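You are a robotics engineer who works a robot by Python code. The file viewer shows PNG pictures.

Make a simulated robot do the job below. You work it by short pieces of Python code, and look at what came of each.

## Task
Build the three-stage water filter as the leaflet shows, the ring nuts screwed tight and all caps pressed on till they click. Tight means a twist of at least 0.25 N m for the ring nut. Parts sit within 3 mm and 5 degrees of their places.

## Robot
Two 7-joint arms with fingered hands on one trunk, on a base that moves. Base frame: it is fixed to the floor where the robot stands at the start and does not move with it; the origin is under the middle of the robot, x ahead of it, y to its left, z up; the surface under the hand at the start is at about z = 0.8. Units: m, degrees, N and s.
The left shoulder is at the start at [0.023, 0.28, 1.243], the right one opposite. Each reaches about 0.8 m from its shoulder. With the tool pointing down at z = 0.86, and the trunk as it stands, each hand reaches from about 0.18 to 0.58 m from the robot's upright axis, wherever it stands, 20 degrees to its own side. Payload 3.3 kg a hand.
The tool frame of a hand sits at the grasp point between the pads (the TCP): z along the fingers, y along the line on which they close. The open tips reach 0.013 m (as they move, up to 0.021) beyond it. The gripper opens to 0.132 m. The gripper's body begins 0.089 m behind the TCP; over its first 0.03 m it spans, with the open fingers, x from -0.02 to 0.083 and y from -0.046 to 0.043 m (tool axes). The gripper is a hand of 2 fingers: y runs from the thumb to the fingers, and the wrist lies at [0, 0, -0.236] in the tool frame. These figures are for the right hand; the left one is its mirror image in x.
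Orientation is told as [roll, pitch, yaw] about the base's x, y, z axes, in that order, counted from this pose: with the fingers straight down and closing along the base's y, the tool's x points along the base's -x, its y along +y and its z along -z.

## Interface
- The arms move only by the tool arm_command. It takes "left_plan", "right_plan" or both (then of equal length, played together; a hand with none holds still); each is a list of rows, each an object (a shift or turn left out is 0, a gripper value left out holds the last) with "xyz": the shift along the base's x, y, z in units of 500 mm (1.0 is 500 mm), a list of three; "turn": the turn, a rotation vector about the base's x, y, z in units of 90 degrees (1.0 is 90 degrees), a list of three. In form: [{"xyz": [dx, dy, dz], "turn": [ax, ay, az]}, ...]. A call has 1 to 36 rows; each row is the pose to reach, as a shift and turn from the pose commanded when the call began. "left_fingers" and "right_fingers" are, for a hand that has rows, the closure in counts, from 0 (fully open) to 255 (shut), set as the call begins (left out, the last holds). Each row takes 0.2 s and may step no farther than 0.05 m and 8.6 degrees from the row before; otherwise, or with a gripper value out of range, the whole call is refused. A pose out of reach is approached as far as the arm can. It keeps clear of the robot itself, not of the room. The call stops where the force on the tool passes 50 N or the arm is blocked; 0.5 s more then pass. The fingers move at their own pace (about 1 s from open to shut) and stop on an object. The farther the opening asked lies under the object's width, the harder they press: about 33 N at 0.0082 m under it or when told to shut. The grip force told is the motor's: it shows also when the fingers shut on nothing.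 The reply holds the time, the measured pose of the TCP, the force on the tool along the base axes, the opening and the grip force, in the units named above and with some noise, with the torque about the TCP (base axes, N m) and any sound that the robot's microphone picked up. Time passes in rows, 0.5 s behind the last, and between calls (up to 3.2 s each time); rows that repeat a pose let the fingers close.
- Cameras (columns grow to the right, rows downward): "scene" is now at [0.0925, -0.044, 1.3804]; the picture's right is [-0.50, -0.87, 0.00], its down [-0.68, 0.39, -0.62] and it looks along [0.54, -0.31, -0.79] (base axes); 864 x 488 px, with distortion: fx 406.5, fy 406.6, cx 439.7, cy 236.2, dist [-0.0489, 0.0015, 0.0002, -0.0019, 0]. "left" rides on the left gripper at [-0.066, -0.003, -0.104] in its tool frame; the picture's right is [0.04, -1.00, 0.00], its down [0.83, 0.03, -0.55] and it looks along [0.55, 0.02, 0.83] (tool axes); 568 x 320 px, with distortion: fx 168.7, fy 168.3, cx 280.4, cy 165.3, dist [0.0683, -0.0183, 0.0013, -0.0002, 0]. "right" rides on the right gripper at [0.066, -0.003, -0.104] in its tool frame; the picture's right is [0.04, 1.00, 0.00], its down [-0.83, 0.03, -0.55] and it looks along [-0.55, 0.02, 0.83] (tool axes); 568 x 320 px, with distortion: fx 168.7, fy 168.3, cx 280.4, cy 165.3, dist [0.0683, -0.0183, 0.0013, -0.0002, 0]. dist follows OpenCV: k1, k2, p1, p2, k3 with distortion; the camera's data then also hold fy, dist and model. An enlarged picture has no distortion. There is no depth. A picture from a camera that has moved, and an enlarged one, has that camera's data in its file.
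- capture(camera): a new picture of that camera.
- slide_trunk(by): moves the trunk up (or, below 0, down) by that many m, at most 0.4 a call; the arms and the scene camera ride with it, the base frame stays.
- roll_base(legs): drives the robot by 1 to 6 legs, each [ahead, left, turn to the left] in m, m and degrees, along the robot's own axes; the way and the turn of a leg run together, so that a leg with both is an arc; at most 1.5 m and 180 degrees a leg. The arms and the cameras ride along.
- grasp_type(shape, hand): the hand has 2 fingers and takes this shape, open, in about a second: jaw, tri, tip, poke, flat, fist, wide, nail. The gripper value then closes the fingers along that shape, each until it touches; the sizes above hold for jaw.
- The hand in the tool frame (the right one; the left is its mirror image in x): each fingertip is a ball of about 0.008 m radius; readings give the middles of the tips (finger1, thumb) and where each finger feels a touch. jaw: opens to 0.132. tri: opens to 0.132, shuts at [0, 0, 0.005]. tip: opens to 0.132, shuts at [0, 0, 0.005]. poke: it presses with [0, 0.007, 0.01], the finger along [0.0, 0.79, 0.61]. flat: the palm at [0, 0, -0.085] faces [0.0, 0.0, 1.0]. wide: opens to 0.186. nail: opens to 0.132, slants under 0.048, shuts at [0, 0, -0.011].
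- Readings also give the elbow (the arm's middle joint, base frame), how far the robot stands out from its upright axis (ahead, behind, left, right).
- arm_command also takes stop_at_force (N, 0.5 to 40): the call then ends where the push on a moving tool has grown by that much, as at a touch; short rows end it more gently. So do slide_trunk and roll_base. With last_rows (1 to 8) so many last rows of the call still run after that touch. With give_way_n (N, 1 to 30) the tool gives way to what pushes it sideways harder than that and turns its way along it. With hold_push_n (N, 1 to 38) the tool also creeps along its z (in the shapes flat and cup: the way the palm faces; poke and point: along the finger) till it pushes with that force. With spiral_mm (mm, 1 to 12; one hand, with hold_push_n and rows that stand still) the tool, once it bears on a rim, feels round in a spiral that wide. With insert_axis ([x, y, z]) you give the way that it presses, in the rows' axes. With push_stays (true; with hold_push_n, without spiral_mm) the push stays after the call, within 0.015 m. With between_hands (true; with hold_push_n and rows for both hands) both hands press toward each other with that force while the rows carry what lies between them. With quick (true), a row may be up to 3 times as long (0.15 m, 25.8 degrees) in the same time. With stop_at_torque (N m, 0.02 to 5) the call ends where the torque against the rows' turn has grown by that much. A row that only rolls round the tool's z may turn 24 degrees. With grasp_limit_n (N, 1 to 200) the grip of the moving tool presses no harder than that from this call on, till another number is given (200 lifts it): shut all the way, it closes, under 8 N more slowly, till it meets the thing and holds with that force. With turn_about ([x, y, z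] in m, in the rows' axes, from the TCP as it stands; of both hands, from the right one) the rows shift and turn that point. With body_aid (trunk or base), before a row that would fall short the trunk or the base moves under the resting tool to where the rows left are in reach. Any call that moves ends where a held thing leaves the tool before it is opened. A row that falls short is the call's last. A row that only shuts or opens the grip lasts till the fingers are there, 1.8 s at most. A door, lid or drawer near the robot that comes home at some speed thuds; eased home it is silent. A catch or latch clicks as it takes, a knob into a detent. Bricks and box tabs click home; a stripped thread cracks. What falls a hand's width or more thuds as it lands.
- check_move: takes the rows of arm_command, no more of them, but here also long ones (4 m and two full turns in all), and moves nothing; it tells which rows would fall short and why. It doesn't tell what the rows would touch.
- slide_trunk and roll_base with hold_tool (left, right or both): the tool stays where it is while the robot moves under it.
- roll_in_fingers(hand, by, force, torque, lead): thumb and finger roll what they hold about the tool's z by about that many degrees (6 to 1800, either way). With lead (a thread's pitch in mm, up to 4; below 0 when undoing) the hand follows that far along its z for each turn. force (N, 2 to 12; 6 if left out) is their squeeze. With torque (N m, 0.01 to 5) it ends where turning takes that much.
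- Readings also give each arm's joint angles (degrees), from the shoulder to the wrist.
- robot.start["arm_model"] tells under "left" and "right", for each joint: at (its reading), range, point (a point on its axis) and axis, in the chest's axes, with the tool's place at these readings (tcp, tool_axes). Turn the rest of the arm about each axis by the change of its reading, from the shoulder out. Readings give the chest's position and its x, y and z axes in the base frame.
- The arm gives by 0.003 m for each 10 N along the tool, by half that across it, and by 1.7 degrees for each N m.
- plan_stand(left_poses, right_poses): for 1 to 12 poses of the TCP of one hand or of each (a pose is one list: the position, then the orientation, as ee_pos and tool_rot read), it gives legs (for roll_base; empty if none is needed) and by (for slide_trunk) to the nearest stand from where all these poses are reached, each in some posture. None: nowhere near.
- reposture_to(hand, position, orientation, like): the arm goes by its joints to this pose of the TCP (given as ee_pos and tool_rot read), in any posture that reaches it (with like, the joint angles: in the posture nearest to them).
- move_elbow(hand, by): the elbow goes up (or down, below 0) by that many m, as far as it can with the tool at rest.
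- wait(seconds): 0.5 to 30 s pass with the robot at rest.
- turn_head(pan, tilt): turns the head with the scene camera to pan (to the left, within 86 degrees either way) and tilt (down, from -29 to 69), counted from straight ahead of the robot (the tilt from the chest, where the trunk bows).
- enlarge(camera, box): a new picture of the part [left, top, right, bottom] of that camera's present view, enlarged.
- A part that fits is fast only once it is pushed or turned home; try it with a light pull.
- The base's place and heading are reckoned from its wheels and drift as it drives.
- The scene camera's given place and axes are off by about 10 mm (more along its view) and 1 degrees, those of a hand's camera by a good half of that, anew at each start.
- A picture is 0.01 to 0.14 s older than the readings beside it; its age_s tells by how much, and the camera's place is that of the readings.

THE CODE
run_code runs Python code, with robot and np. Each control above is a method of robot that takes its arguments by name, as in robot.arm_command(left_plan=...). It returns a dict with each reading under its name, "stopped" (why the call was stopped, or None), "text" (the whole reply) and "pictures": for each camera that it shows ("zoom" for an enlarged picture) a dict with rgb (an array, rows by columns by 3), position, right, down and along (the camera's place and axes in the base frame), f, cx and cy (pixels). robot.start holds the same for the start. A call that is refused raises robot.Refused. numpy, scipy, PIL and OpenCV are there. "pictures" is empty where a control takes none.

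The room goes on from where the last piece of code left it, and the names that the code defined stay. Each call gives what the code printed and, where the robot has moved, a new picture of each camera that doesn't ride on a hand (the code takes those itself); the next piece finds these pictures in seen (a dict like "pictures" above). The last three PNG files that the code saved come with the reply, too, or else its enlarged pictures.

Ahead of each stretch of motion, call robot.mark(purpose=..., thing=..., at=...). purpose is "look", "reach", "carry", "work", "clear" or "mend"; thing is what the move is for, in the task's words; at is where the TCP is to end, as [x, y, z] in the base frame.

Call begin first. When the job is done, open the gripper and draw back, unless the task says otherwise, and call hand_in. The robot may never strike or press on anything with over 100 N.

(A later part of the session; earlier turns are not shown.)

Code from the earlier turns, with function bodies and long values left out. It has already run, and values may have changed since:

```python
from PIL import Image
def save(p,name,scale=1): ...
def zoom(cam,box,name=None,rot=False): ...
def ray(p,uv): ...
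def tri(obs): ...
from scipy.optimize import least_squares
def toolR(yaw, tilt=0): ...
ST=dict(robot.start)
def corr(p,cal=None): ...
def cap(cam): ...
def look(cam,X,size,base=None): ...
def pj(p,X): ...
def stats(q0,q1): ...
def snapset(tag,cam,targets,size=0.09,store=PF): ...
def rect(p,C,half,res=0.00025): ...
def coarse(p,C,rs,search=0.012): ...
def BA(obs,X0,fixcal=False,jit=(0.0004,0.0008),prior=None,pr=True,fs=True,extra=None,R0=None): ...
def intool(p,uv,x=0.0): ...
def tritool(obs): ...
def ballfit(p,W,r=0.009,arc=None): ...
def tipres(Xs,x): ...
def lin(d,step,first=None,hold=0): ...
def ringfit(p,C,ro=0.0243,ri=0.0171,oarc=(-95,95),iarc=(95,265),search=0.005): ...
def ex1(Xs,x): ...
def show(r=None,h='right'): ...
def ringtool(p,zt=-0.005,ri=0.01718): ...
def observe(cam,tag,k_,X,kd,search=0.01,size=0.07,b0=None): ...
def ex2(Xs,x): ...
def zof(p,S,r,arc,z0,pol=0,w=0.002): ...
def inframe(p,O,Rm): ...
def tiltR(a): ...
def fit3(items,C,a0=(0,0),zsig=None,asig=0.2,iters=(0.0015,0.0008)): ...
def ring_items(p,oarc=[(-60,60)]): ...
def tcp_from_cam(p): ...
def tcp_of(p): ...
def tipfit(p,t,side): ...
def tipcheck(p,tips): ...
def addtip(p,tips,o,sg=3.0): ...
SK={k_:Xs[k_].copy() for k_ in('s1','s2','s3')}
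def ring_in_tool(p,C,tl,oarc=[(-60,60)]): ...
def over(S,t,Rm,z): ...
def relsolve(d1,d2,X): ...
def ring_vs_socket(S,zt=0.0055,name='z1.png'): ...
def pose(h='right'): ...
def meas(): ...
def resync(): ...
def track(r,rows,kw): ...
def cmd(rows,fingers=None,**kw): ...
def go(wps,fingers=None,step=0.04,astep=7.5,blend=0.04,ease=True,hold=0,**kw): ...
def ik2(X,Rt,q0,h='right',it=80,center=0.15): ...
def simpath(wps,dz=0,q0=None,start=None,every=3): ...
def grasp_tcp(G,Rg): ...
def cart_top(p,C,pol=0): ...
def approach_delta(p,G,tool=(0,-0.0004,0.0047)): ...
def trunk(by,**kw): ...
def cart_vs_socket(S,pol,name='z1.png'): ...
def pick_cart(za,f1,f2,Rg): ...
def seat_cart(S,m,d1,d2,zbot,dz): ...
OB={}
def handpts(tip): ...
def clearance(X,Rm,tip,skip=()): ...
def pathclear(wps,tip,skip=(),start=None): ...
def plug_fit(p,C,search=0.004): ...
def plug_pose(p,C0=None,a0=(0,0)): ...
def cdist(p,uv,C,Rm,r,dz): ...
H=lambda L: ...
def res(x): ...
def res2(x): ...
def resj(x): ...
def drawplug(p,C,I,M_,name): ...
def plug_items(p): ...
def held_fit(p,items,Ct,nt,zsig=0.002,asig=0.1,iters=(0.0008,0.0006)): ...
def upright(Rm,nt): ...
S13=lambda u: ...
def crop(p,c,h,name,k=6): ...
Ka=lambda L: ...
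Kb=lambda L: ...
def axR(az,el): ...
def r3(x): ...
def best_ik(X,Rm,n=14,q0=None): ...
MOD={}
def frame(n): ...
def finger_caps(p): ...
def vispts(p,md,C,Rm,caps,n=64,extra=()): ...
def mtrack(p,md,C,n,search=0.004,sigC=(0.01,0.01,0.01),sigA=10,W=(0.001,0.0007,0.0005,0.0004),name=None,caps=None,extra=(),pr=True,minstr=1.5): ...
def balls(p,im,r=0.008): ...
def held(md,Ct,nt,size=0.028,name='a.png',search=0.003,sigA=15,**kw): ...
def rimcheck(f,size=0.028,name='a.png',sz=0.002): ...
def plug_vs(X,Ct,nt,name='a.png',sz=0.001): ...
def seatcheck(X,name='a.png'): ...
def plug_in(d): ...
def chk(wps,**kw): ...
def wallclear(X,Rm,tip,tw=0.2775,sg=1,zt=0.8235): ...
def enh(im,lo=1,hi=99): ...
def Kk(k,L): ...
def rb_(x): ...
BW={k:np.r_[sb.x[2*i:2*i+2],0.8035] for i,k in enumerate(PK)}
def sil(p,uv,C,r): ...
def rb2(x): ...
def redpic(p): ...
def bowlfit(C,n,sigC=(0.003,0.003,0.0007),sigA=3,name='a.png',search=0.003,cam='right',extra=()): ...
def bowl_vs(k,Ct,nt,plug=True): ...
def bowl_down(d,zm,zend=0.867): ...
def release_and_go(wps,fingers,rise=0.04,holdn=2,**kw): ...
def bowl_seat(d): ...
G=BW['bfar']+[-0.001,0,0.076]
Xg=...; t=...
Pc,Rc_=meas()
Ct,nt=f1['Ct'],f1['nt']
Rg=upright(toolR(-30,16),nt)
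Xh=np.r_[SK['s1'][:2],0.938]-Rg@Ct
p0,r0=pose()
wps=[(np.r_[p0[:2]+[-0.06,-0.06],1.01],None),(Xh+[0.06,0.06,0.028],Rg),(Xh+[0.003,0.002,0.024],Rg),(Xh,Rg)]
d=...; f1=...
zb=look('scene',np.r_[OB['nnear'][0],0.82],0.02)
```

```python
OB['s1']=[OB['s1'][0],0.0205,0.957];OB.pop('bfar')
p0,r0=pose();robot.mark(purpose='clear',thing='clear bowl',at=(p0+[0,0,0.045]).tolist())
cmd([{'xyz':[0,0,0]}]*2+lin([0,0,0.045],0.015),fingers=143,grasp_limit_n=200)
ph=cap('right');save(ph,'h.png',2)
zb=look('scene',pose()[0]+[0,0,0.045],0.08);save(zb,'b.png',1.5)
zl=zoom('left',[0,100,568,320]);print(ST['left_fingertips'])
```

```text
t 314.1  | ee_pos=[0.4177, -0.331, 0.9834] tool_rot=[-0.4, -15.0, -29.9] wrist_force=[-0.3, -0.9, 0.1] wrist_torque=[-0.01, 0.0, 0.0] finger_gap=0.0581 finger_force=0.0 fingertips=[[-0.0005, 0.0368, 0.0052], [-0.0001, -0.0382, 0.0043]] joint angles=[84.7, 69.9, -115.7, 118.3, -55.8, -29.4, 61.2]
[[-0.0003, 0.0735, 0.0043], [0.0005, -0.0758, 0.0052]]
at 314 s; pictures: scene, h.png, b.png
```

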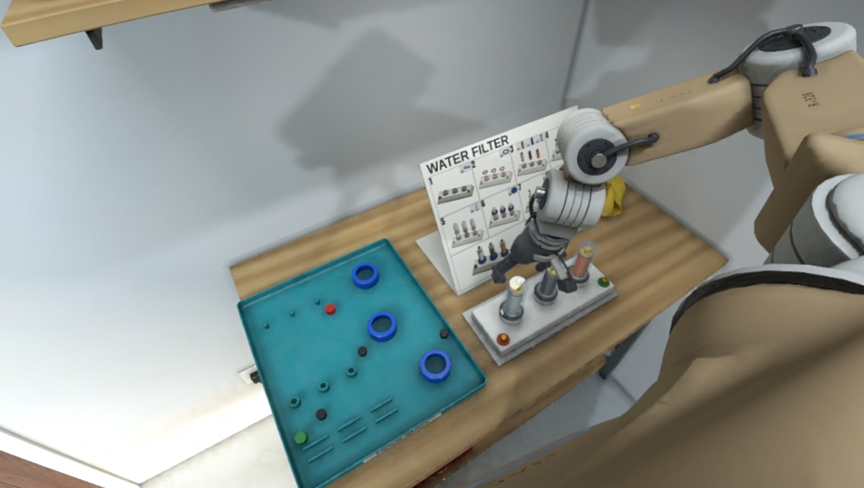

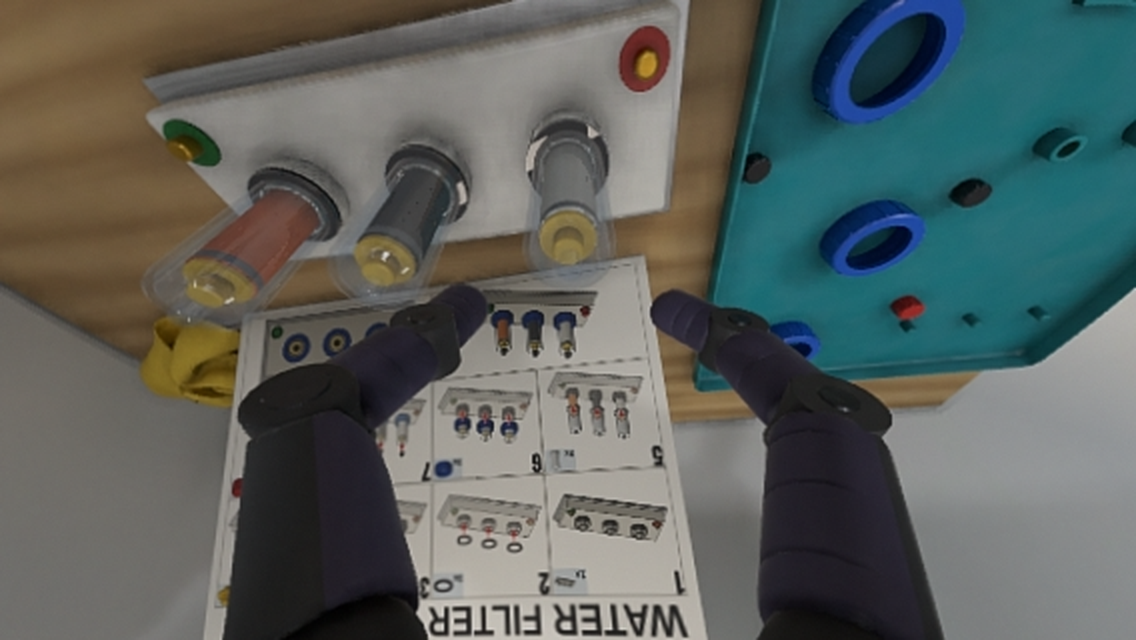

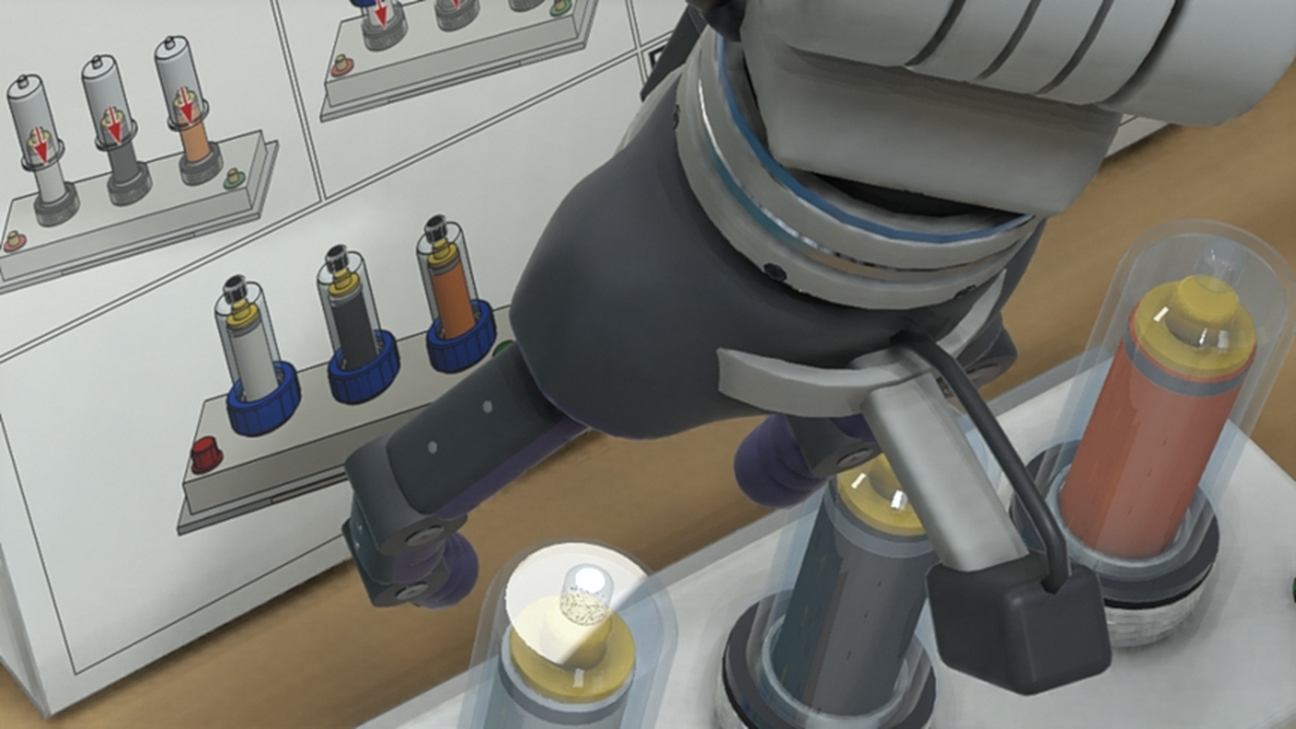

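```python
Pc,Rc_=tcp_of(ph);S15=lambda u:(np.array(u,float)+0.5)/1.5-0.5
for nm_,a,b in[('f1',(741,317),(410,593)),('f2',(840,398),(424,535)),('t1',(422,313),(856,458)),('tip',(676,312),(447,570))]:
    X,e=tri([(corr(ph),H(a)),(corr(zb),S15(b))]);print(nm_,(Rc_.T@(X-Pc)*1e3).round(1),np.round(e[0]*1e3,1))
def onx(p,uv,x):
    o,v=ray(corr(p),uv);o=Rc_.T@(o-Pc);v=Rc_.T@v;return ((o+v*(x-o[0])/v[0])*1e3).round(1)
for nm_,uv in dict(f1=(741,317),f2=(840,398),t1=(422,313),t2=(300,398),f2out=(890,425),t2out=(240,415),f1out=(770,328),t1out=(392,320)).items(): print(nm_,onx(ph,H(uv),0.0115))
def clr(X,Rm,tip,obs):
    Hh=handpts(tip);W=Hh[:,:3]@Rm.T+X;out={}
    for k_,(c,r_,zt) in obs.items():
        dh=np.linalg.norm(W[:,:2]-c,axis=1)-r_;dv=W[:,2]-zt
        d=np.where((dh>0)&(dv>0),np.hypot(dh,dv),np.maximum(dh,dv))-Hh[:,3]
        out[k_]=(round(float(d.min())*1e3),int(d.argmin()))
    return out
def nutobs(k,placed):
    o={}
    for j in SK:
        o[j+'b']=(SK[j][:2],0.0202,0.9485);o[j+'n']=(SK[j][:2],0.005,0.9565)
        if j!=k: o[j+'f']=(SK[j][:2],0.0303,0.867) if j in placed else (SK[j][:2],0.0245,0.861)
    o['red']=(np.array([0.398,-0.277]),0.005,0.851);o['grn']=(np.array([0.311,-0.527]),0.005,0.851);return o
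for th in(20,26):
  print('theta',th)
  for k,placed in[('s2',()),('s2',('s1','s3')),('s1',('s2',)),('s3',('s2',))]:
    row=[]
    for phi in range(-30,-161,-10):
        Rg=toolR(phi-17.6+180,-th);X=grasp_tcp(np.r_[SK[k][:2],0.857],Rg);c=clr(X,Rg,0.043,nutobs(k,placed));own=min(c.pop(k+'b')[0],c.pop(k+'n')[0]);m=min(c,key=lambda j:c[j][0]);row.append(f"{phi}:{c[m][0]}{m}")
    print(k,placed,'own',own,' '.join(row))
```

```text
f1 [  8.   50.4 -12. ] 0.3
f2 [  8.4  55.5 -46.4] 0.2
t1 [  6.7 -46.3 -10.8] 0.1
tip [ 1.3 36.5  2.3] 0.2
f1 [ 11.5  46.9 -17.5]
f2 [ 11.5  52.  -49.4]
t1 [ 11.5 -42.6 -18.9]
t2 [ 11.5 -54.1 -51.8]
f2out [ 11.5  56.3 -56.2]
t2out [ 11.5 -61.5 -56. ]
f1out [ 11.5  52.1 -23.1]
t1out [ 11.5 -49.  -22.9]
theta 20
s2 () own 1 -30:-7s1b -40:1s1b -50:4s1b -60:3s1b -70:5s1b -80:8s1b -90:10s1b -100:10s1b -110:6s1b -120:3s1b -130:4s1b -140:4s1b -150:-5s1b -160:-11s1b
s2 ('s1', 's3') own 1 -30:-7s1b -40:1s1b -50:4s1b -60:3s1b -70:5s1b -80:8s1b -90:10s1b -100:10s1b -110:6s1b -120:3s1b -130:4s1b -140:4s1b -150:-5s1b -160:-11s1b
s1 ('s2',) own 1 -30:11s2f -40:20s2f -50:28s2f -60:36s2f -70:43s2f -80:40red -90:32red -100:24red -110:17red -120:10red -130:6red -140:4red -150:6red -160:7s2f
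s3 ('s2',) own 1 -30:-7s2b -40:1s2b -50:3grn -60:3s2b -70:5s2b -80:8s2b -90:10s2b -100:10s2b -110:6s2b -120:3s2b -130:4s2b -140:4s2b -150:-5s2b -160:-11s2b
theta 26
s2 () own 8 -30:-12s1b -40:-4s1b -50:-3s1b -60:-7s1b -70:-7s1b -80:-3s1b -90:-2s1b -100:-1s1b -110:-6s1b -120:-7s1b -130:-5s1b -140:-2s1b -150:-9s1b -160:-14s1b
s2 ('s1', 's3') own 8 -30:-12s1b -40:-4s1b -50:-3s1b -60:-7s1b -70:-7s1b -80:-3s1b -90:-2s1b -100:-1s1b -110:-6s1b -120:-7s1b -130:-5s1b -140:-2s1b -150:-9s1b -160:-14s1b
s1 ('s2',) own 8 -30:12s2f -40:21s2f -50:28s2f -60:36s2f -70:43s2f -80:39red -90:31red -100:23red -110:16red -120:10red -130:5red -140:4red -150:6red -160:8s2f
s3 ('s2',) own 8 -30:-11s2b -40:-4s2b -50:-3s2b -60:-7s2b -70:-7s2b -80:-3s2b -90:-2s2b -100:-1s2b -110:-6s2b -120:-7s2b -130:-5s2b -140:-2s2b -150:-9s2b -160:-14s2b
at 314 s; pictures: none, as the robot has not moved
```

```python
_hp0=handpts
def handpts2(tip):
    P=list(_hp0(tip)[:30])+list(_hp0(tip)[36:])
    for x in(-0.014,0,0.014):
        for y in np.linspace(-0.038,0.035,7):
            for z in(-0.096,-0.105,-0.115,-0.13): P.append([x,y,z,0.008])
    for z,r in((-0.135,0.034),(-0.16,0.042),(-0.2,0.045),(-0.236,0.055)): P.append([0,0,z,r])
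    return np.array(P)
handpts=handpts2
def table(k,placed,th,up,phis,zb=0.861,tip=0.042):
    row=[]
    for phi in phis:
        Rg=toolR(phi-17.6+180,-th) if up else toolR(phi-17.6,th);X=grasp_tcp(np.r_[SK[k][:2],zb],Rg);c=clr(X,Rg,tip,nutobs(k,placed));own=min(c.pop(k+'b'),c.pop(k+'n'));m=min(c,key=lambda j:c[j][0]);row.append(f"{phi}:{c[m][0]}{m}")
    print(k,th,'own',own,' '.join(row))
for th in(16,18,20): table('s2',(),th,True,range(-40,-141,-10))
for th in(22,26): table('s1',('s2',),th,False,range(0,-131,-10))
for th in(22,26): table('s3',('s2',),th,False,range(0,101,10))
MOD['nut']=dict(c=[(20.7,0),(27.8,0),(29.3,-1.5)],s=[(29.3,-24,-1.5,20.7),(27.8,-1.5,0,20.7)])
z=look('scene',np.r_[OB['nnear'][0],0.82],0.02);u=pj(corr(z),np.r_[OB['nnear'][0],0.82])[0].astype(int);print(u);crop(z,u,110,'a.png',4)
z_=look('right',np.r_[OB['nnear'][0],0.82],0.04);save(z_,'b.png',2)
```

```text
s2 16 own (3, 112) -40:5s1b -50:5s1b -60:7s1b -70:13s1b -80:17s1b -90:19s1b -100:18s1b -110:15s1b -120:9s1b -130:7s1b -140:8s1b
s2 18 own (5, 112) -40:3s1b -50:2s1b -60:4s1b -70:10s1b -80:14s1b -90:16s1b -100:15s1b -110:11s1b -120:6s1b -130:4s1b -140:6s1b
s2 20 own (4, 112) -40:1s1b -50:0s1b -60:1s1b -70:7s1b -80:11s1b -90:12s1b -100:11s1b -110:8s1b -120:3s1b -130:1s1b -140:4s1b
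s1 22 own (4, 56) 0:-4s2b -10:2s2f -20:7s2f -30:14s2f -40:21s2f -50:28s2f -60:36s2f -70:43s2f -80:40red -90:33red -100:26red -110:19red -120:14red -130:9red
s1 26 own (7, 56) 0:-2s2b -10:2s2f -20:8s2f -30:14s2f -40:22s2f -50:28s2f -60:36s2f -70:43s2f -80:39red -90:32red -100:25red -110:19red -120:13red -130:9red
s3 22 own (4, 56) 0:-2s2f 10:2s2f 20:8s2f 30:15s2f 40:23s2f 50:31s2f 60:38s2f 70:42grn 80:35grn 90:28grn 100:21grn
s3 26 own (7, 56) 0:-2s2f 10:2s2f 20:8s2f 30:16s2f 40:24s2f 50:31s2f 60:38s2f 70:42grn 80:35grn 90:27grn 100:20grn
[436 244]
at 314 s; pictures: a.png, b.png
```

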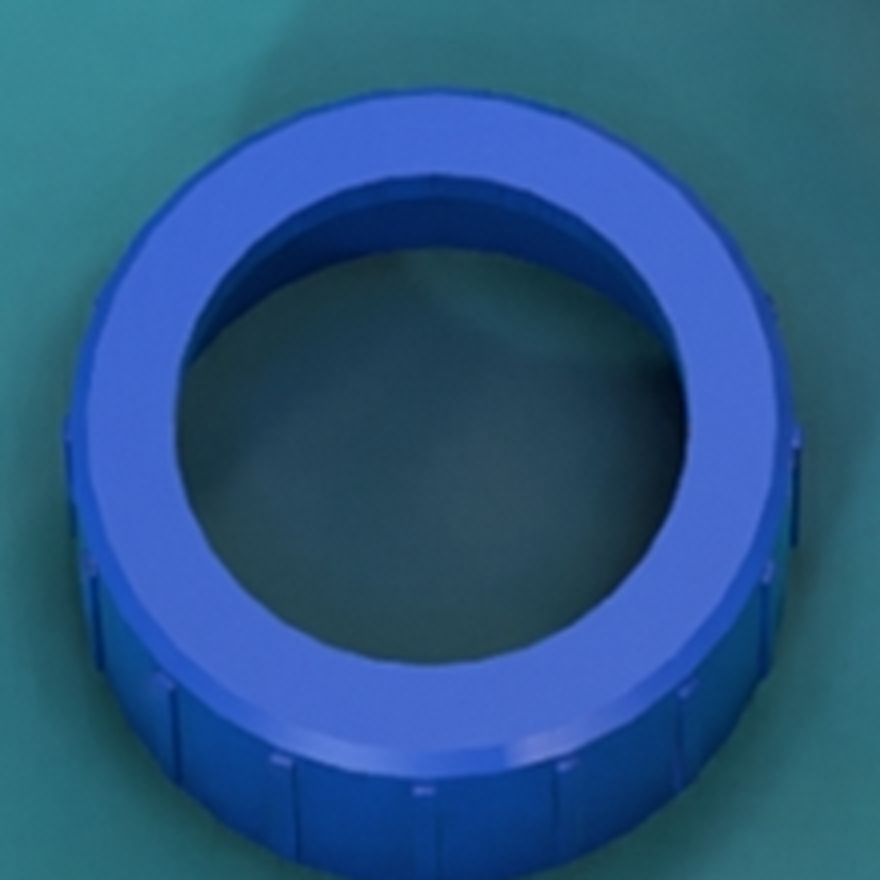

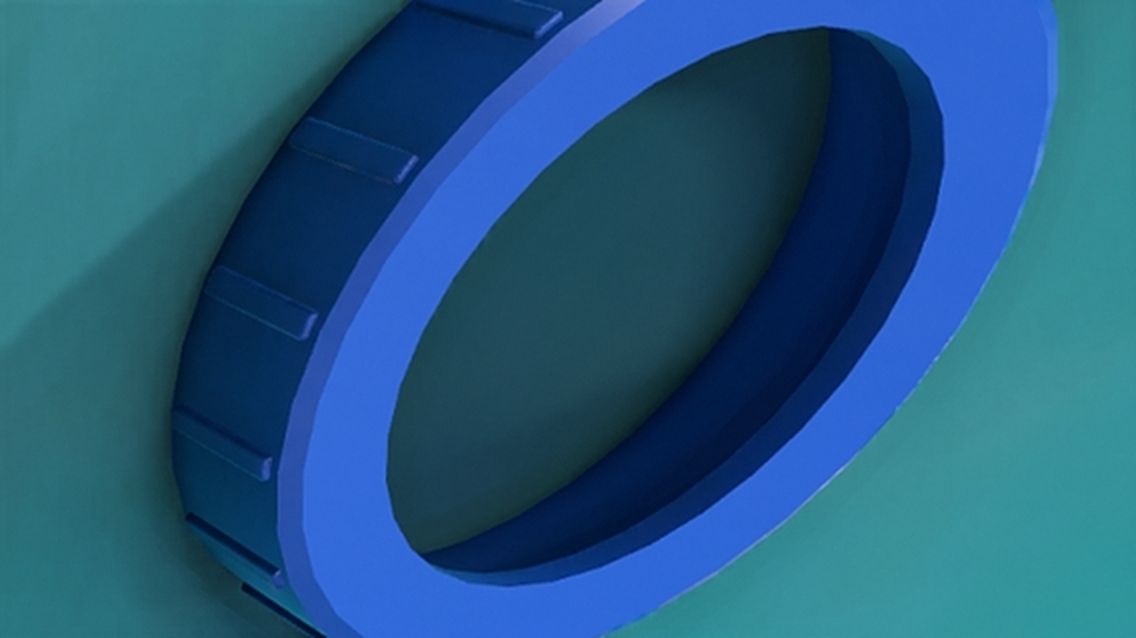

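```python
Kn=lambda L:(np.array(L,float)+0.5)/4-0.5+[326,134]
NA=dict(it=Kn([(176,420),(205,290),(300,205),(435,174),(570,205),(660,290),(688,420),(655,550),(560,635),(430,665),(300,633),(210,550)]),ot=Kn([(87,420),(130,250),(260,133),(435,95),(610,135),(735,255),(778,420),(740,575),(610,707),(430,750),(250,705),(130,580)]),cl=Kn([(430,778),(280,745),(160,665),(90,555),(570,755),(700,675),(775,560)]),bo=Kn([(300,862),(180,785),(560,865),(690,785)]),ll=Kn([(435,198),(330,220),(545,220)]),ib=Kn([(435,246),(300,277),(570,275)]))
NB=dict(it=H([(387,470),(400,390),(470,250),(600,125),(740,48),(830,27),(905,50),(943,130),(928,240),(860,370),(740,490),(620,560),(510,586),(425,558)]),ot=H([(302,490),(320,380),(420,200),(560,60),(345,605),(1045,100),(1010,230),(900,405),(760,540)]),cl=H([(278,480),(295,390),(400,185),(540,45),(295,590)]),bo=H([(172,400),(215,255),(300,120),(400,10),(180,500)]),ll=H([(910,130),(895,225),(830,345),(720,460),(600,535),(480,571)]),ib=H([(830,60),(805,200),(720,330),(600,450),(480,530)]))
def rn_(x):
    ri,rt,ro,c,Hn,l,rs=x[5:];o=[]
    for p,E,C in((z,NA,np.r_[x[:2],0.8035+Hn]),(z_,NB,x[2:5])):
        for key,(r,dz) in dict(it=(ri,0),ot=(rt,0),cl=(ro,-c),bo=(ro,-Hn),ll=(ri,-l),ib=(rs,-Hn)).items(): o.append(cdist(p,E[key],C,np.eye(3),r,dz))
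    return np.concatenate(o)*1e3
sn=least_squares(rn_,[0.469,-0.16,0.469,-0.16,0.826,0.0207,0.0278,0.0293,0.0015,0.023,0.004,0.0255],x_scale=1e-3,loss='soft_l1',f_scale=0.2)
print(sn.x[:5].round(4),dict(zip('ri rt ro c Hn l rs'.split(),(sn.x[5:]*1e3).round(1).tolist())),np.std(sn.fun))
ri,rt,ro,c,Hn,l,rs=sn.x[5:]*1e3
MOD['nut']=dict(c=[(ri,0),(rt,0),(ro,-c),(ro,-Hn),(ri,-l)],s=[(ro,-Hn,-l,rs),(ro,-l,-c,ri),(rt,-c,0,ri)],l=[])
NU={}
for k in('nnear','nmid','nfar'):
    X=np.r_[OB[k][0],0.8035+Hn/1e3];f=mtrack(look('scene',X,0.02),MOD['nut'],X,[0,0,1],search=0.005,sigC=(0.01,0.01,0.0003),sigA=1,caps=[]);NU[k]=f['C']
```

```text
[ 0.469  -0.1586  0.4684 -0.1572  0.8274] {'ri': 20.9, 'rt': 27.9, 'ro': 29.3, 'c': 2.0, 'Hn': 23.5, 'l': 4.7, 'rs': 25.4} 0.2863177623467325
scene C [ 0.4691 -0.1585  0.8268] axis [ 0.008 -0.012  1.   ] az/el [-56.9  89.2] inl 457 / 504
scene C [ 0.6075 -0.1509  0.8268] axis [ 0.011 -0.01   1.   ] az/el [-41.9  89.2] inl 473 / 504
scene C [ 0.7294 -0.2151  0.8269] axis [ 0.009 -0.009  1.   ] az/el [-44.9  89.3] inl 451 / 485
at 314 s; pictures: 986_zoom.png, 988_zoom.png, 990_zoom.png
```

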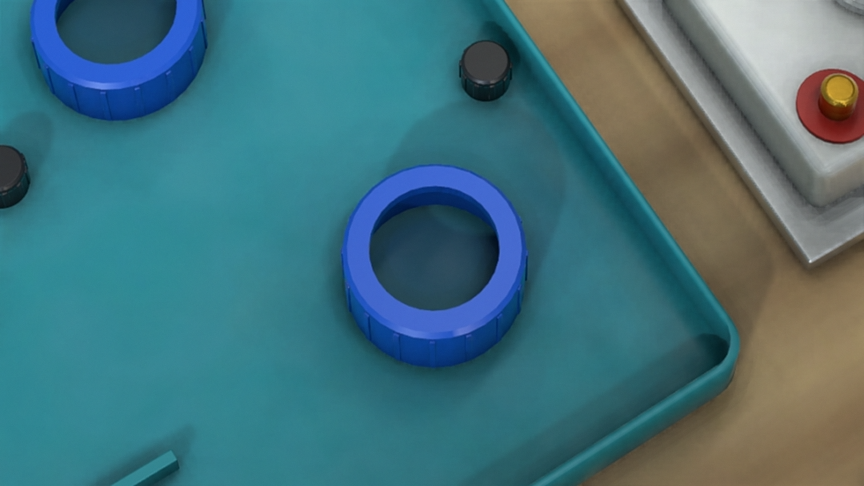

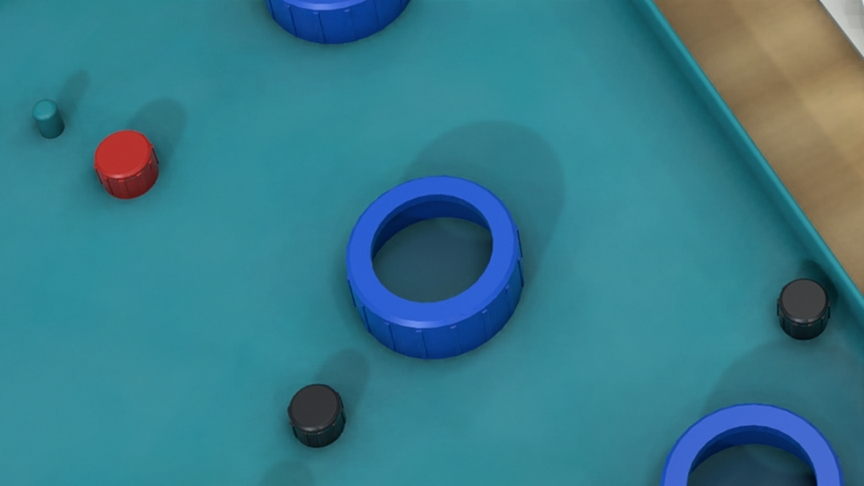

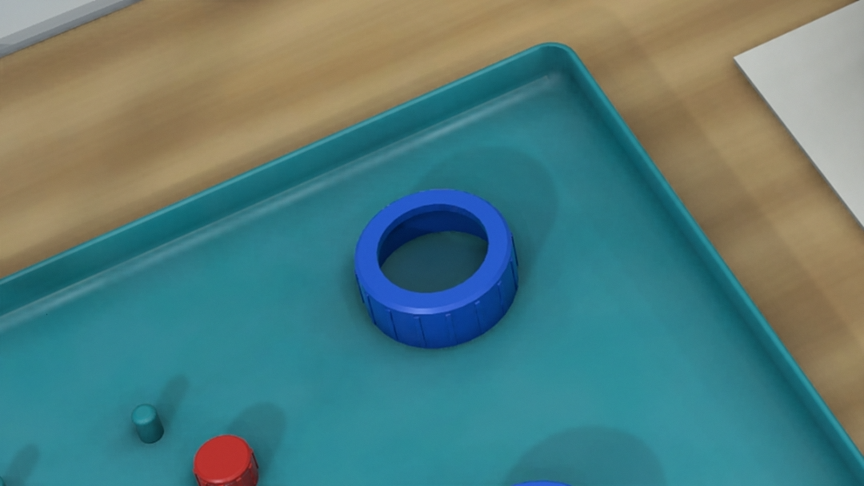

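```python
def Rup(phi,th=17): return toolR(phi-17.6+180,-th)
def Rlo(phi,th=26): return toolR(phi-17.6,th)
G=NU['nnear']+[-0.0005,0,-0.0058];Rg=Rup(-62);Xg=grasp_tcp(G,Rg);p0,r0=pose()
wps=[(np.array([0.445,-0.24,0.985]),toolR(25,3)),(Xg+[0,0,0.06],toolR(90,-14)),(Xg+[0,0,0.025],Rg),(Xg,Rg)]
q=simpath(wps);print(chk(wps),pathclear(wps,0.045,skip=('nnear',)),wallclear(Xg,Rg,0.045,tw=-0.058,sg=-1))
w2=[(Xg+[0,0,0.17],None),(grasp_tcp(np.r_[SK['s2'][:2],0.99],Rg),None),(grasp_tcp(np.r_[SK['s2'][:2],0.865],Rg),None)]+[(grasp_tcp(np.r_[SK['s2'][:2],0.861],Rup(ph_)),Rup(ph_)) for ph_ in(-80,-100,-128)]
q=simpath(w2,q0=q,start=(Xg,Rg))
```

```text
0 [ 0.419 -0.324  0.983] [  78   69 -108  117  -58  -28   57] 0.0 m 26 shelf 0.239
3 [ 0.43  -0.289  0.984] [  83   63 -112  115  -60  -22   41] 0.0 m 24 shelf 0.221
6 [ 0.441 -0.253  0.985] [  88   54 -116  111  -61  -14   26] 0.0 m 23 shelf 0.201
9 [ 0.45  -0.223  0.964] [  86   42 -119  106  -61  -12   12] 0.0 m 23 shelf 0.202
12 [ 0.458 -0.195  0.932] [  82   30 -121   98  -62  -14   -3] 0.0 m 21 shelf 0.207
15 [ 0.465 -0.168  0.899] [  77   18 -122   88  -65  -17  -19] 0.0 m 19 shelf 0.212
18 [ 0.468 -0.157  0.838] [  62   12 -115   72  -65  -30  -46] 0.0 m 19 shelf 0.268
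19 [ 0.468 -0.157  0.826] [  59   12 -112   69  -64  -32  -50] 0.0 m 20 shelf 0.281
every row is in reach (0.0132, 's1') 0.0173
0 [ 0.468 -0.157  0.845] [  64   12 -117   75  -65  -29  -43] 0.0 m 19 shelf 0.259
3 [ 0.468 -0.157  0.96 ] [  90   11 -129  102  -68  -14  -20] 0.0 m 16 shelf 0.181
6 [ 0.445 -0.234  0.995] [  96   28 -130  114  -69  -17  -27] 0.0 m 15 shelf 0.191
9 [ 0.411 -0.344  0.995] [  94   55 -125  114  -70  -24  -53] 0.0 m 14 shelf 0.208
12 [ 0.39  -0.415  0.953] [  76   67 -110  101  -61  -28  -79] 0.0 m 23 shelf 0.237
15 [ 0.39  -0.415  0.869] [ 55  58 -99  83 -52 -30 -83] 0.0 m 32 shelf 0.297
18 [ 0.39  -0.415  0.866] [  61   52 -106   74  -57  -22  -59] 0.0 m 27 shelf 0.275
21 [ 0.391 -0.415  0.866] [  65   46 -112   64  -60  -11  -39] 0.0 m 24 shelf 0.258
24 [ 0.391 -0.415  0.866] [  66   42 -114   55  -61   -1  -26] 0.0 m 23 shelf 0.25
at 314 s; pictures: scene
```

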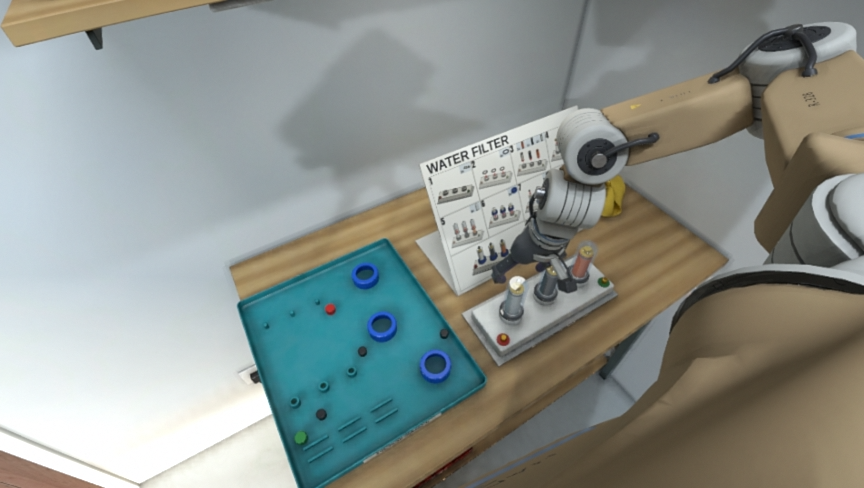

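```python
robot.mark(purpose='reach',thing='first ring nut',at=Xg.tolist())
go(wps,fingers=112,blend=0.03)
def nutfit(C,n=(0,0,1),sigC=(0.004,0.004,0.001),sigA=1,name='a.png',search=0.004,extra=(),size=0.036,dg=0.0058):
    C=np.array(C);za=look('right',C-[0,0,0.004],size)
    f=mtrack(za,MOD['nut'],C,n,search=search,sigC=sigC,sigA=sigA,extra=extra,minstr=1.2)
    Image.fromarray(balls(za,f['im'])).save(name)
    Pc,Rc_=tcp_of(za);f['Ct']=Rc_.T@(f['C']-Pc);f['nt']=Rc_.T@f['n'];f['d']=approach_delta(za,f['C']-f['n']*dg,(0,0,0.005))
    print('in tool',(f['Ct']*1e3).round(1),f['nt'].round(3),'d',(f['d']*1e3).round(1));return f
f1=nutfit(NU['nnear'])
zb=look('scene',pose()[0]+[0,0,0.08],0.09);save(zb,'b.png',1.3)
```

```text
t 319.1  | ee_pos=[0.4678, -0.1586, 0.825] tool_rot=[-0.4, 16.7, 100.2] wrist_force=[0.4, 0.2, 0.6] wrist_torque=[-0.01, -0.02, 0.0] finger_gap=0.0727 finger_force=0.0 fingertips=[[0.0006, 0.0452, 0.0048], [0.0002, -0.0465, 0.0034]] joint angles=[65.4, 9.4, -126.0, 72.9, -58.0, -24.5, -40.8]
right C [ 0.4676 -0.1586  0.8278] axis [ 0.004 -0.002  1.   ] az/el [-18.9  89.7] inl 199 / 462
in tool [ 1.4 -0.1 -2.6] [ 0.29  -0.009 -0.957] d [-0.1  0.9  1.9]
at 319 s; pictures: scene, a.png, b.png
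```

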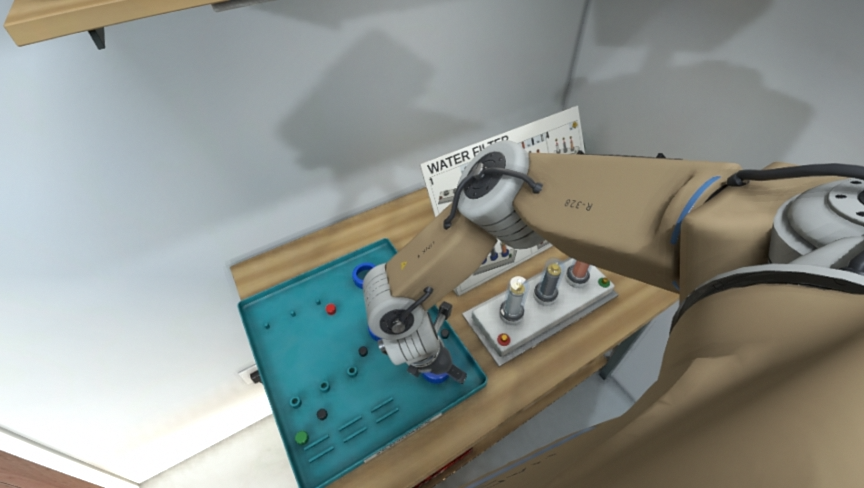

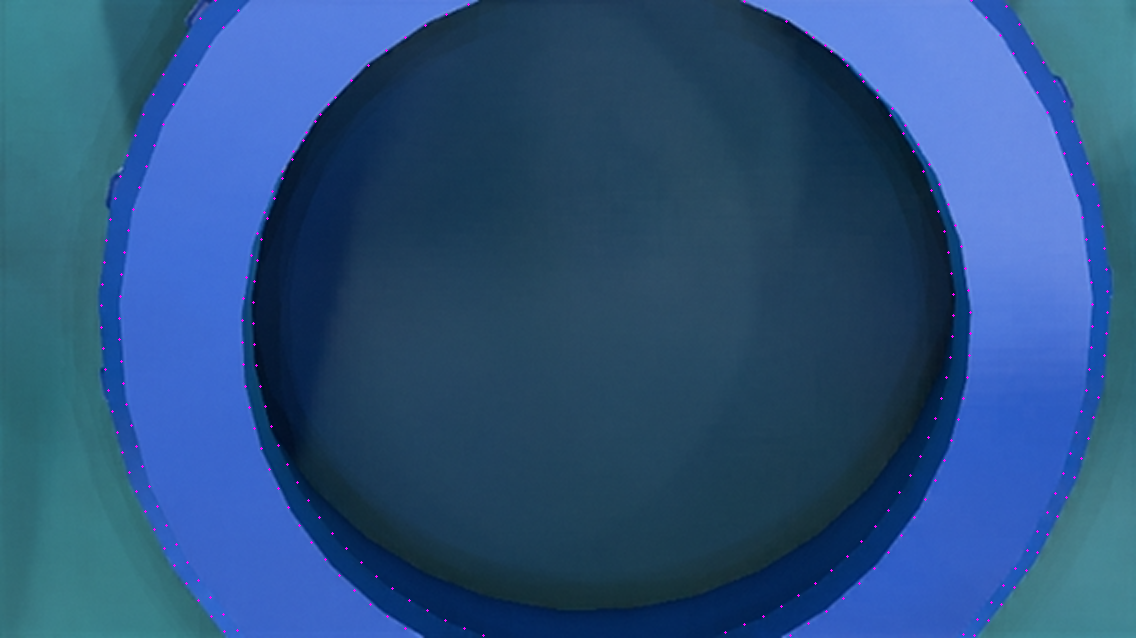

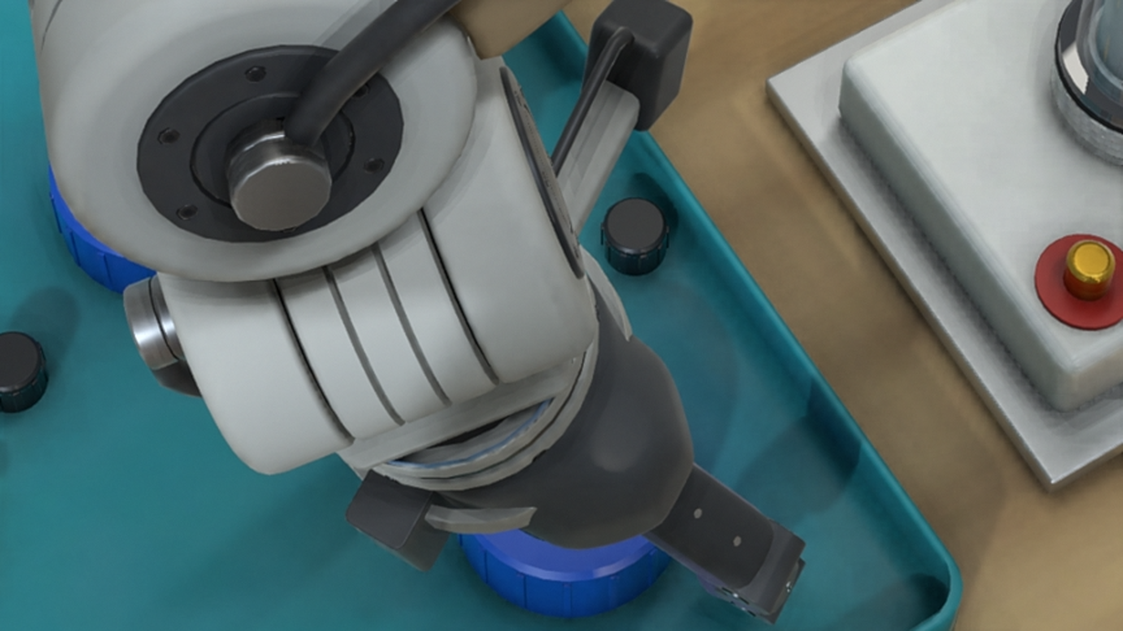

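```python
Pc,Rc_=meas()
def ony(p,uv,y):
    o,v=ray(corr(p),uv);o=Rc_.T@(o-Pc);v=Rc_.T@v;return ((o+v*(y-o[1])/v[1])*1e3).round(1)
for y in(0.006,0.009,0.012):
    print(y,[ony(zb,S13(uv),y).tolist() for uv in[(405,545),(432,492),(425,568),(450,530)]],'far side',[ony(zb,S13(uv),-y).tolist() for uv in[(347,520),(375,470)]])
ps=cap('scene');pl=cap('left');save(pl,'b.png',2)
f1=nutfit(f1['C'],size=0.075)
print(corr(zb)['position'],Rc_.T@(corr(zb)['position']-Pc))
```

```text
0.006 [[-38.9, 6.0, -132.6], [-27.3, 6.0, -134.4], [-40.1, 6.0, -108.4], [-30.8, 6.0, -105.3]] far side [[-40.6, -6.0, -137.1], [-29.4, -6.0, -137.3]]
0.009 [[-39.2, 9.0, -144.3], [-27.9, 9.0, -146.0], [-40.4, 9.0, -120.5], [-31.3, 9.0, -117.5]] far side [[-40.3, -9.0, -126.3], [-28.9, -9.0, -126.4]]
0.012 [[-39.5, 12.0, -156.0], [-28.4, 12.0, -157.7], [-40.7, 12.0, -132.7], [-31.8, 12.0, -129.7]] far side [[-40.0, -12.0, -115.4], [-28.5, -12.0, -115.6]]
right C [ 0.4676 -0.1587  0.8279] axis [ 0.004 -0.005  1.   ] az/el [-48.2  89.7] inl 410 / 463
in tool [ 1.4 -0.1 -2.6] [ 0.293 -0.008 -0.956] d [-0.1  0.8  1.9]
[0.2455 0.0847 1.5542] [-0.0566  0.1718 -0.7794]
at 319 s; pictures: b.png, a.png
```

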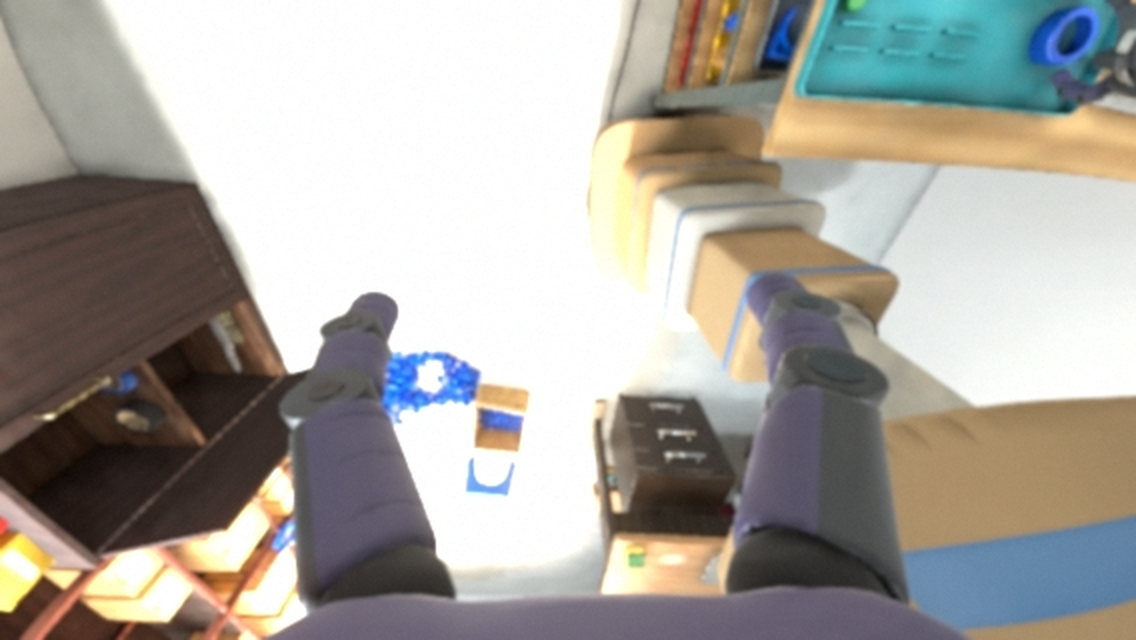

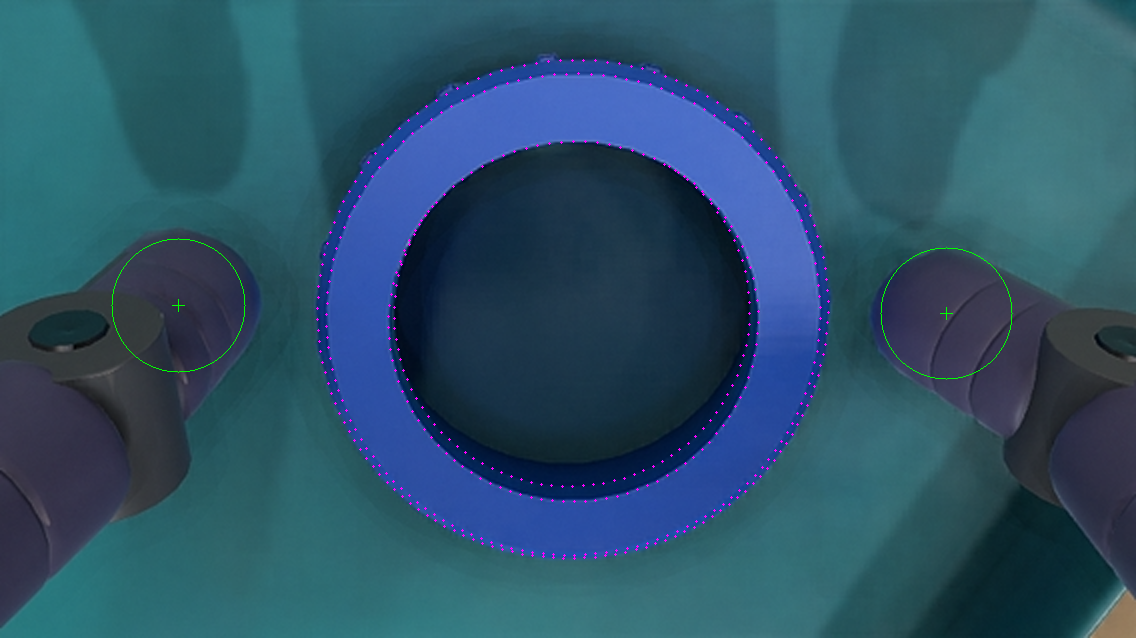

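```python
cmd([{'xyz':(f1['d']*[0.7,0.7,1]/0.5).tolist()}]*4,fingers=255,grasp_limit_n=13)
assert 0.05<ST['right_finger_gap']<0.06
robot.mark(purpose='carry',thing='ring nut over the middle bowl',at=[0.390,-0.416,0.87])
cmd([{'xyz':[0,0,0]}]+lin([0,0,0.03],0.01))
Pc,Rc_=meas();f1=nutfit(Pc+Rc_@(f1['Ct']+[0,0,0.002]),size=0.075,sigA=5,sigC=(0.003,0.003,0.003))
Ct,nt=f1['Ct'],f1['nt']
```

```text
t 320.4  | ee_pos=[0.4665, -0.1572, 0.8256] tool_rot=[-0.4, 16.7, 100.2] wrist_force=[-0.5, -0.2, 0.9] mean force=[-0.12, -0.07, 0.03] wrist_torque=[0.02, 0.0, 0.01] finger_gap=0.0521 finger_force=12.6 fingertips=[[0.0001, 0.0334, 0.0049], [-0.0004, -0.0343, 0.0052]] touch=[[-0.0013, 0.0287, 0.0053], [0.0004, -0.0283, 0.0053]] joint angles=[65.6, 9.5, -125.9, 73.5, -58.3, -24.7, -40.4]
t 321.7  | ee_pos=[0.4682, -0.1573, 0.8571] tool_rot=[-0.4, 16.7, 100.2] wrist_force=[-0.2, -0.5, -0.2] wrist_torque=[-0.04, 0.02, -0.01] finger_gap=0.0514 finger_force=13.3 fingertips=[[0.0001, 0.0334, 0.0055], [0.0005, -0.0339, 0.0035]] touch=[[-0.0014, 0.0285, 0.0052], [0.0012, -0.0275, 0.0046]] joint angles=[69.6, 11.7, -123.7, 81.1, -63.3, -25.4, -36.3]
right C [ 0.4675 -0.1573  0.8583] axis [ 0.005 -0.008  1.   ] az/el [-55.5  89.5] inl 373 / 423
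in tool [ 1.   0.4 -1. ] [ 0.295 -0.01  -0.956] d [-0.6  0.7  0.3]
at 322 s; pictures: scene, a.png
```

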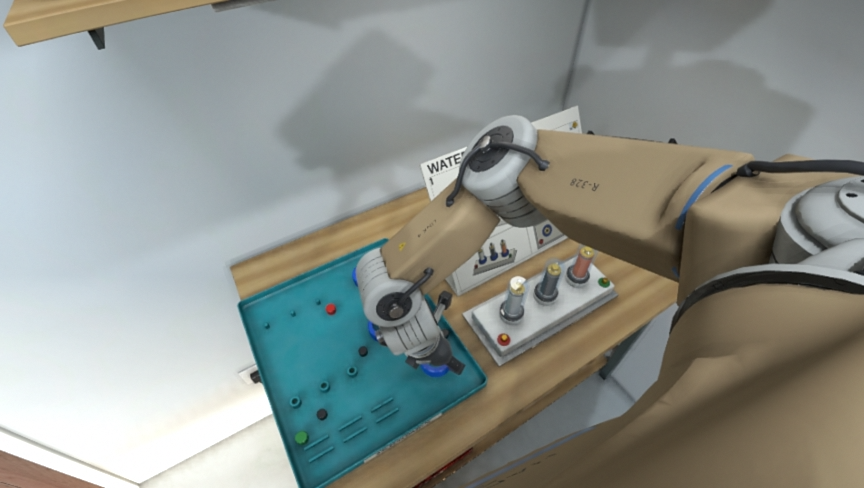

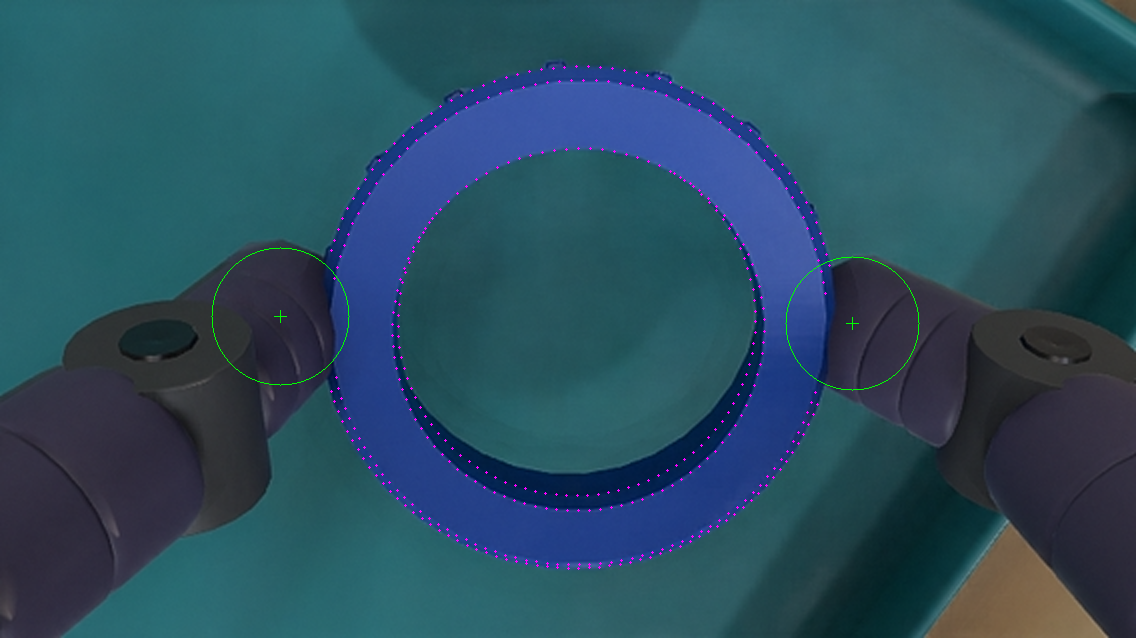

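```python
Rg=Rup(-62);Xh=np.r_[SK['s2'][:2],0.976]-Rg@Ct;p0,r0=pose()
wps=[(np.r_[p0[:2]+[0,-0.02],0.995],None),(Xh+[0.003,0.008,0.024],Rg),(Xh,Rg)]
go(wps,step=0.035,blend=0.022)
MOD['btop']=dict(c=[(17.1,0),(20.15,-3),(4.8,0),(4.5,8)],s=[(20.15,-80,-3),(17.1,-3,0),(4.8,0,8)],l=[])
def ringcaps(f,r=0.025,rad=0.0046,n=16):
    F=frame(f['n']);o=[]
    for dz in(-0.004,-0.011,-0.019):
        P=[f['C']+F@[r*np.cos(a),r*np.sin(a),dz] for a in np.linspace(0,2*np.pi,n+1)];o+=[(P[i],P[i+1],rad) for i in range(n)]
    return o
def nut_vs(k,Ct,nt,name='a.png',zt=0.9477):
    p=cap('right');Pc,Rc_=tcp_of(p);za=look('right',Pc+Rc_@Ct-[0,0,0.008],0.068,p);Pc,Rc_=tcp_of(za)
    f=mtrack(za,MOD['nut'],Pc+Rc_@Ct,Rc_@nt,search=0.002,sigC=(0.002,)*3,sigA=5,minstr=1.2);f['Ct']=Rc_.T@(f['C']-Pc);f['nt']=Rc_.T@f['n']
    ex=ringcaps(f) if f['C'][2]>zt else ()
    g=mtrack(za,MOD['btop'],np.r_[SK[k][:2],zt],[0,0,1],search=0.004,sigC=(0.003,0.003,0.0007),sigA=0.5,extra=ex,minstr=1.0)
    h=mtrack(za,MOD['plugin'],np.r_[SK[k][:2],0.932],[0,0,1],search=0.004,sigC=(0.003,0.003,0.0007),sigA=0.5,extra=ringcaps(f) if f['C'][2]>0.932 else (),minstr=1.0)
    im=f['im'].copy();im[(g['im']==[255,0,255]).all(2)]=(0,255,0);im[(h['im']==[255,0,255]).all(2)]=(255,0,0);Image.fromarray(im).save(name)
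    print('nut to bowl top',((g['C']-f['C'])*1e3).round(1),'to plug',((h['C']-f['C'])*1e3).round(1),'in tool',(f['Ct']*1e3).round(1));return g['C']-f['C'],f,g,h
d,f1,g,h=nut_vs('s2',Ct,nt)
zb=look('scene',f1['C'],0.06);save(zb,'b.png',1.3)
```

```text
t 325.4  | ee_pos=[0.3903, -0.416, 0.975] tool_rot=[0.0, 17.4, 100.6] wrist_force=[0.0, -0.4, -0.1] wrist_torque=[-0.01, 0.02, 0.0] finger_gap=0.0511 finger_force=13.0 fingertips=[[0.0001, 0.0334, 0.0055], [0.0004, -0.033, 0.0041]] touch=[[-0.0012, 0.0288, 0.0046], [0.0002, -0.0283, 0.0054]] joint angles=[90.3, 66.9, -124.4, 105.5, -61.4, -25.3, -74.0]
right C [ 0.3908 -0.4163  0.9759] axis [0.005 0.003 1.   ] az/el [33.4 89.7] inl 386 / 420
right C [ 0.3905 -0.4162  0.9473] axis [ 0.001 -0.     1.   ] az/el [-21.5  90. ] inl 97 / 190
right C [ 0.3895 -0.4157  0.9323] axis [0.002 0.002 1.   ] az/el [47.3 89.8] inl 143 / 165
nut to bowl top [ -0.3   0.1 -28.7] to plug [ -1.3   0.6 -43.6] in tool [ 1.   0.4 -1. ]
at 325 s; pictures: scene, a.png, b.png
```

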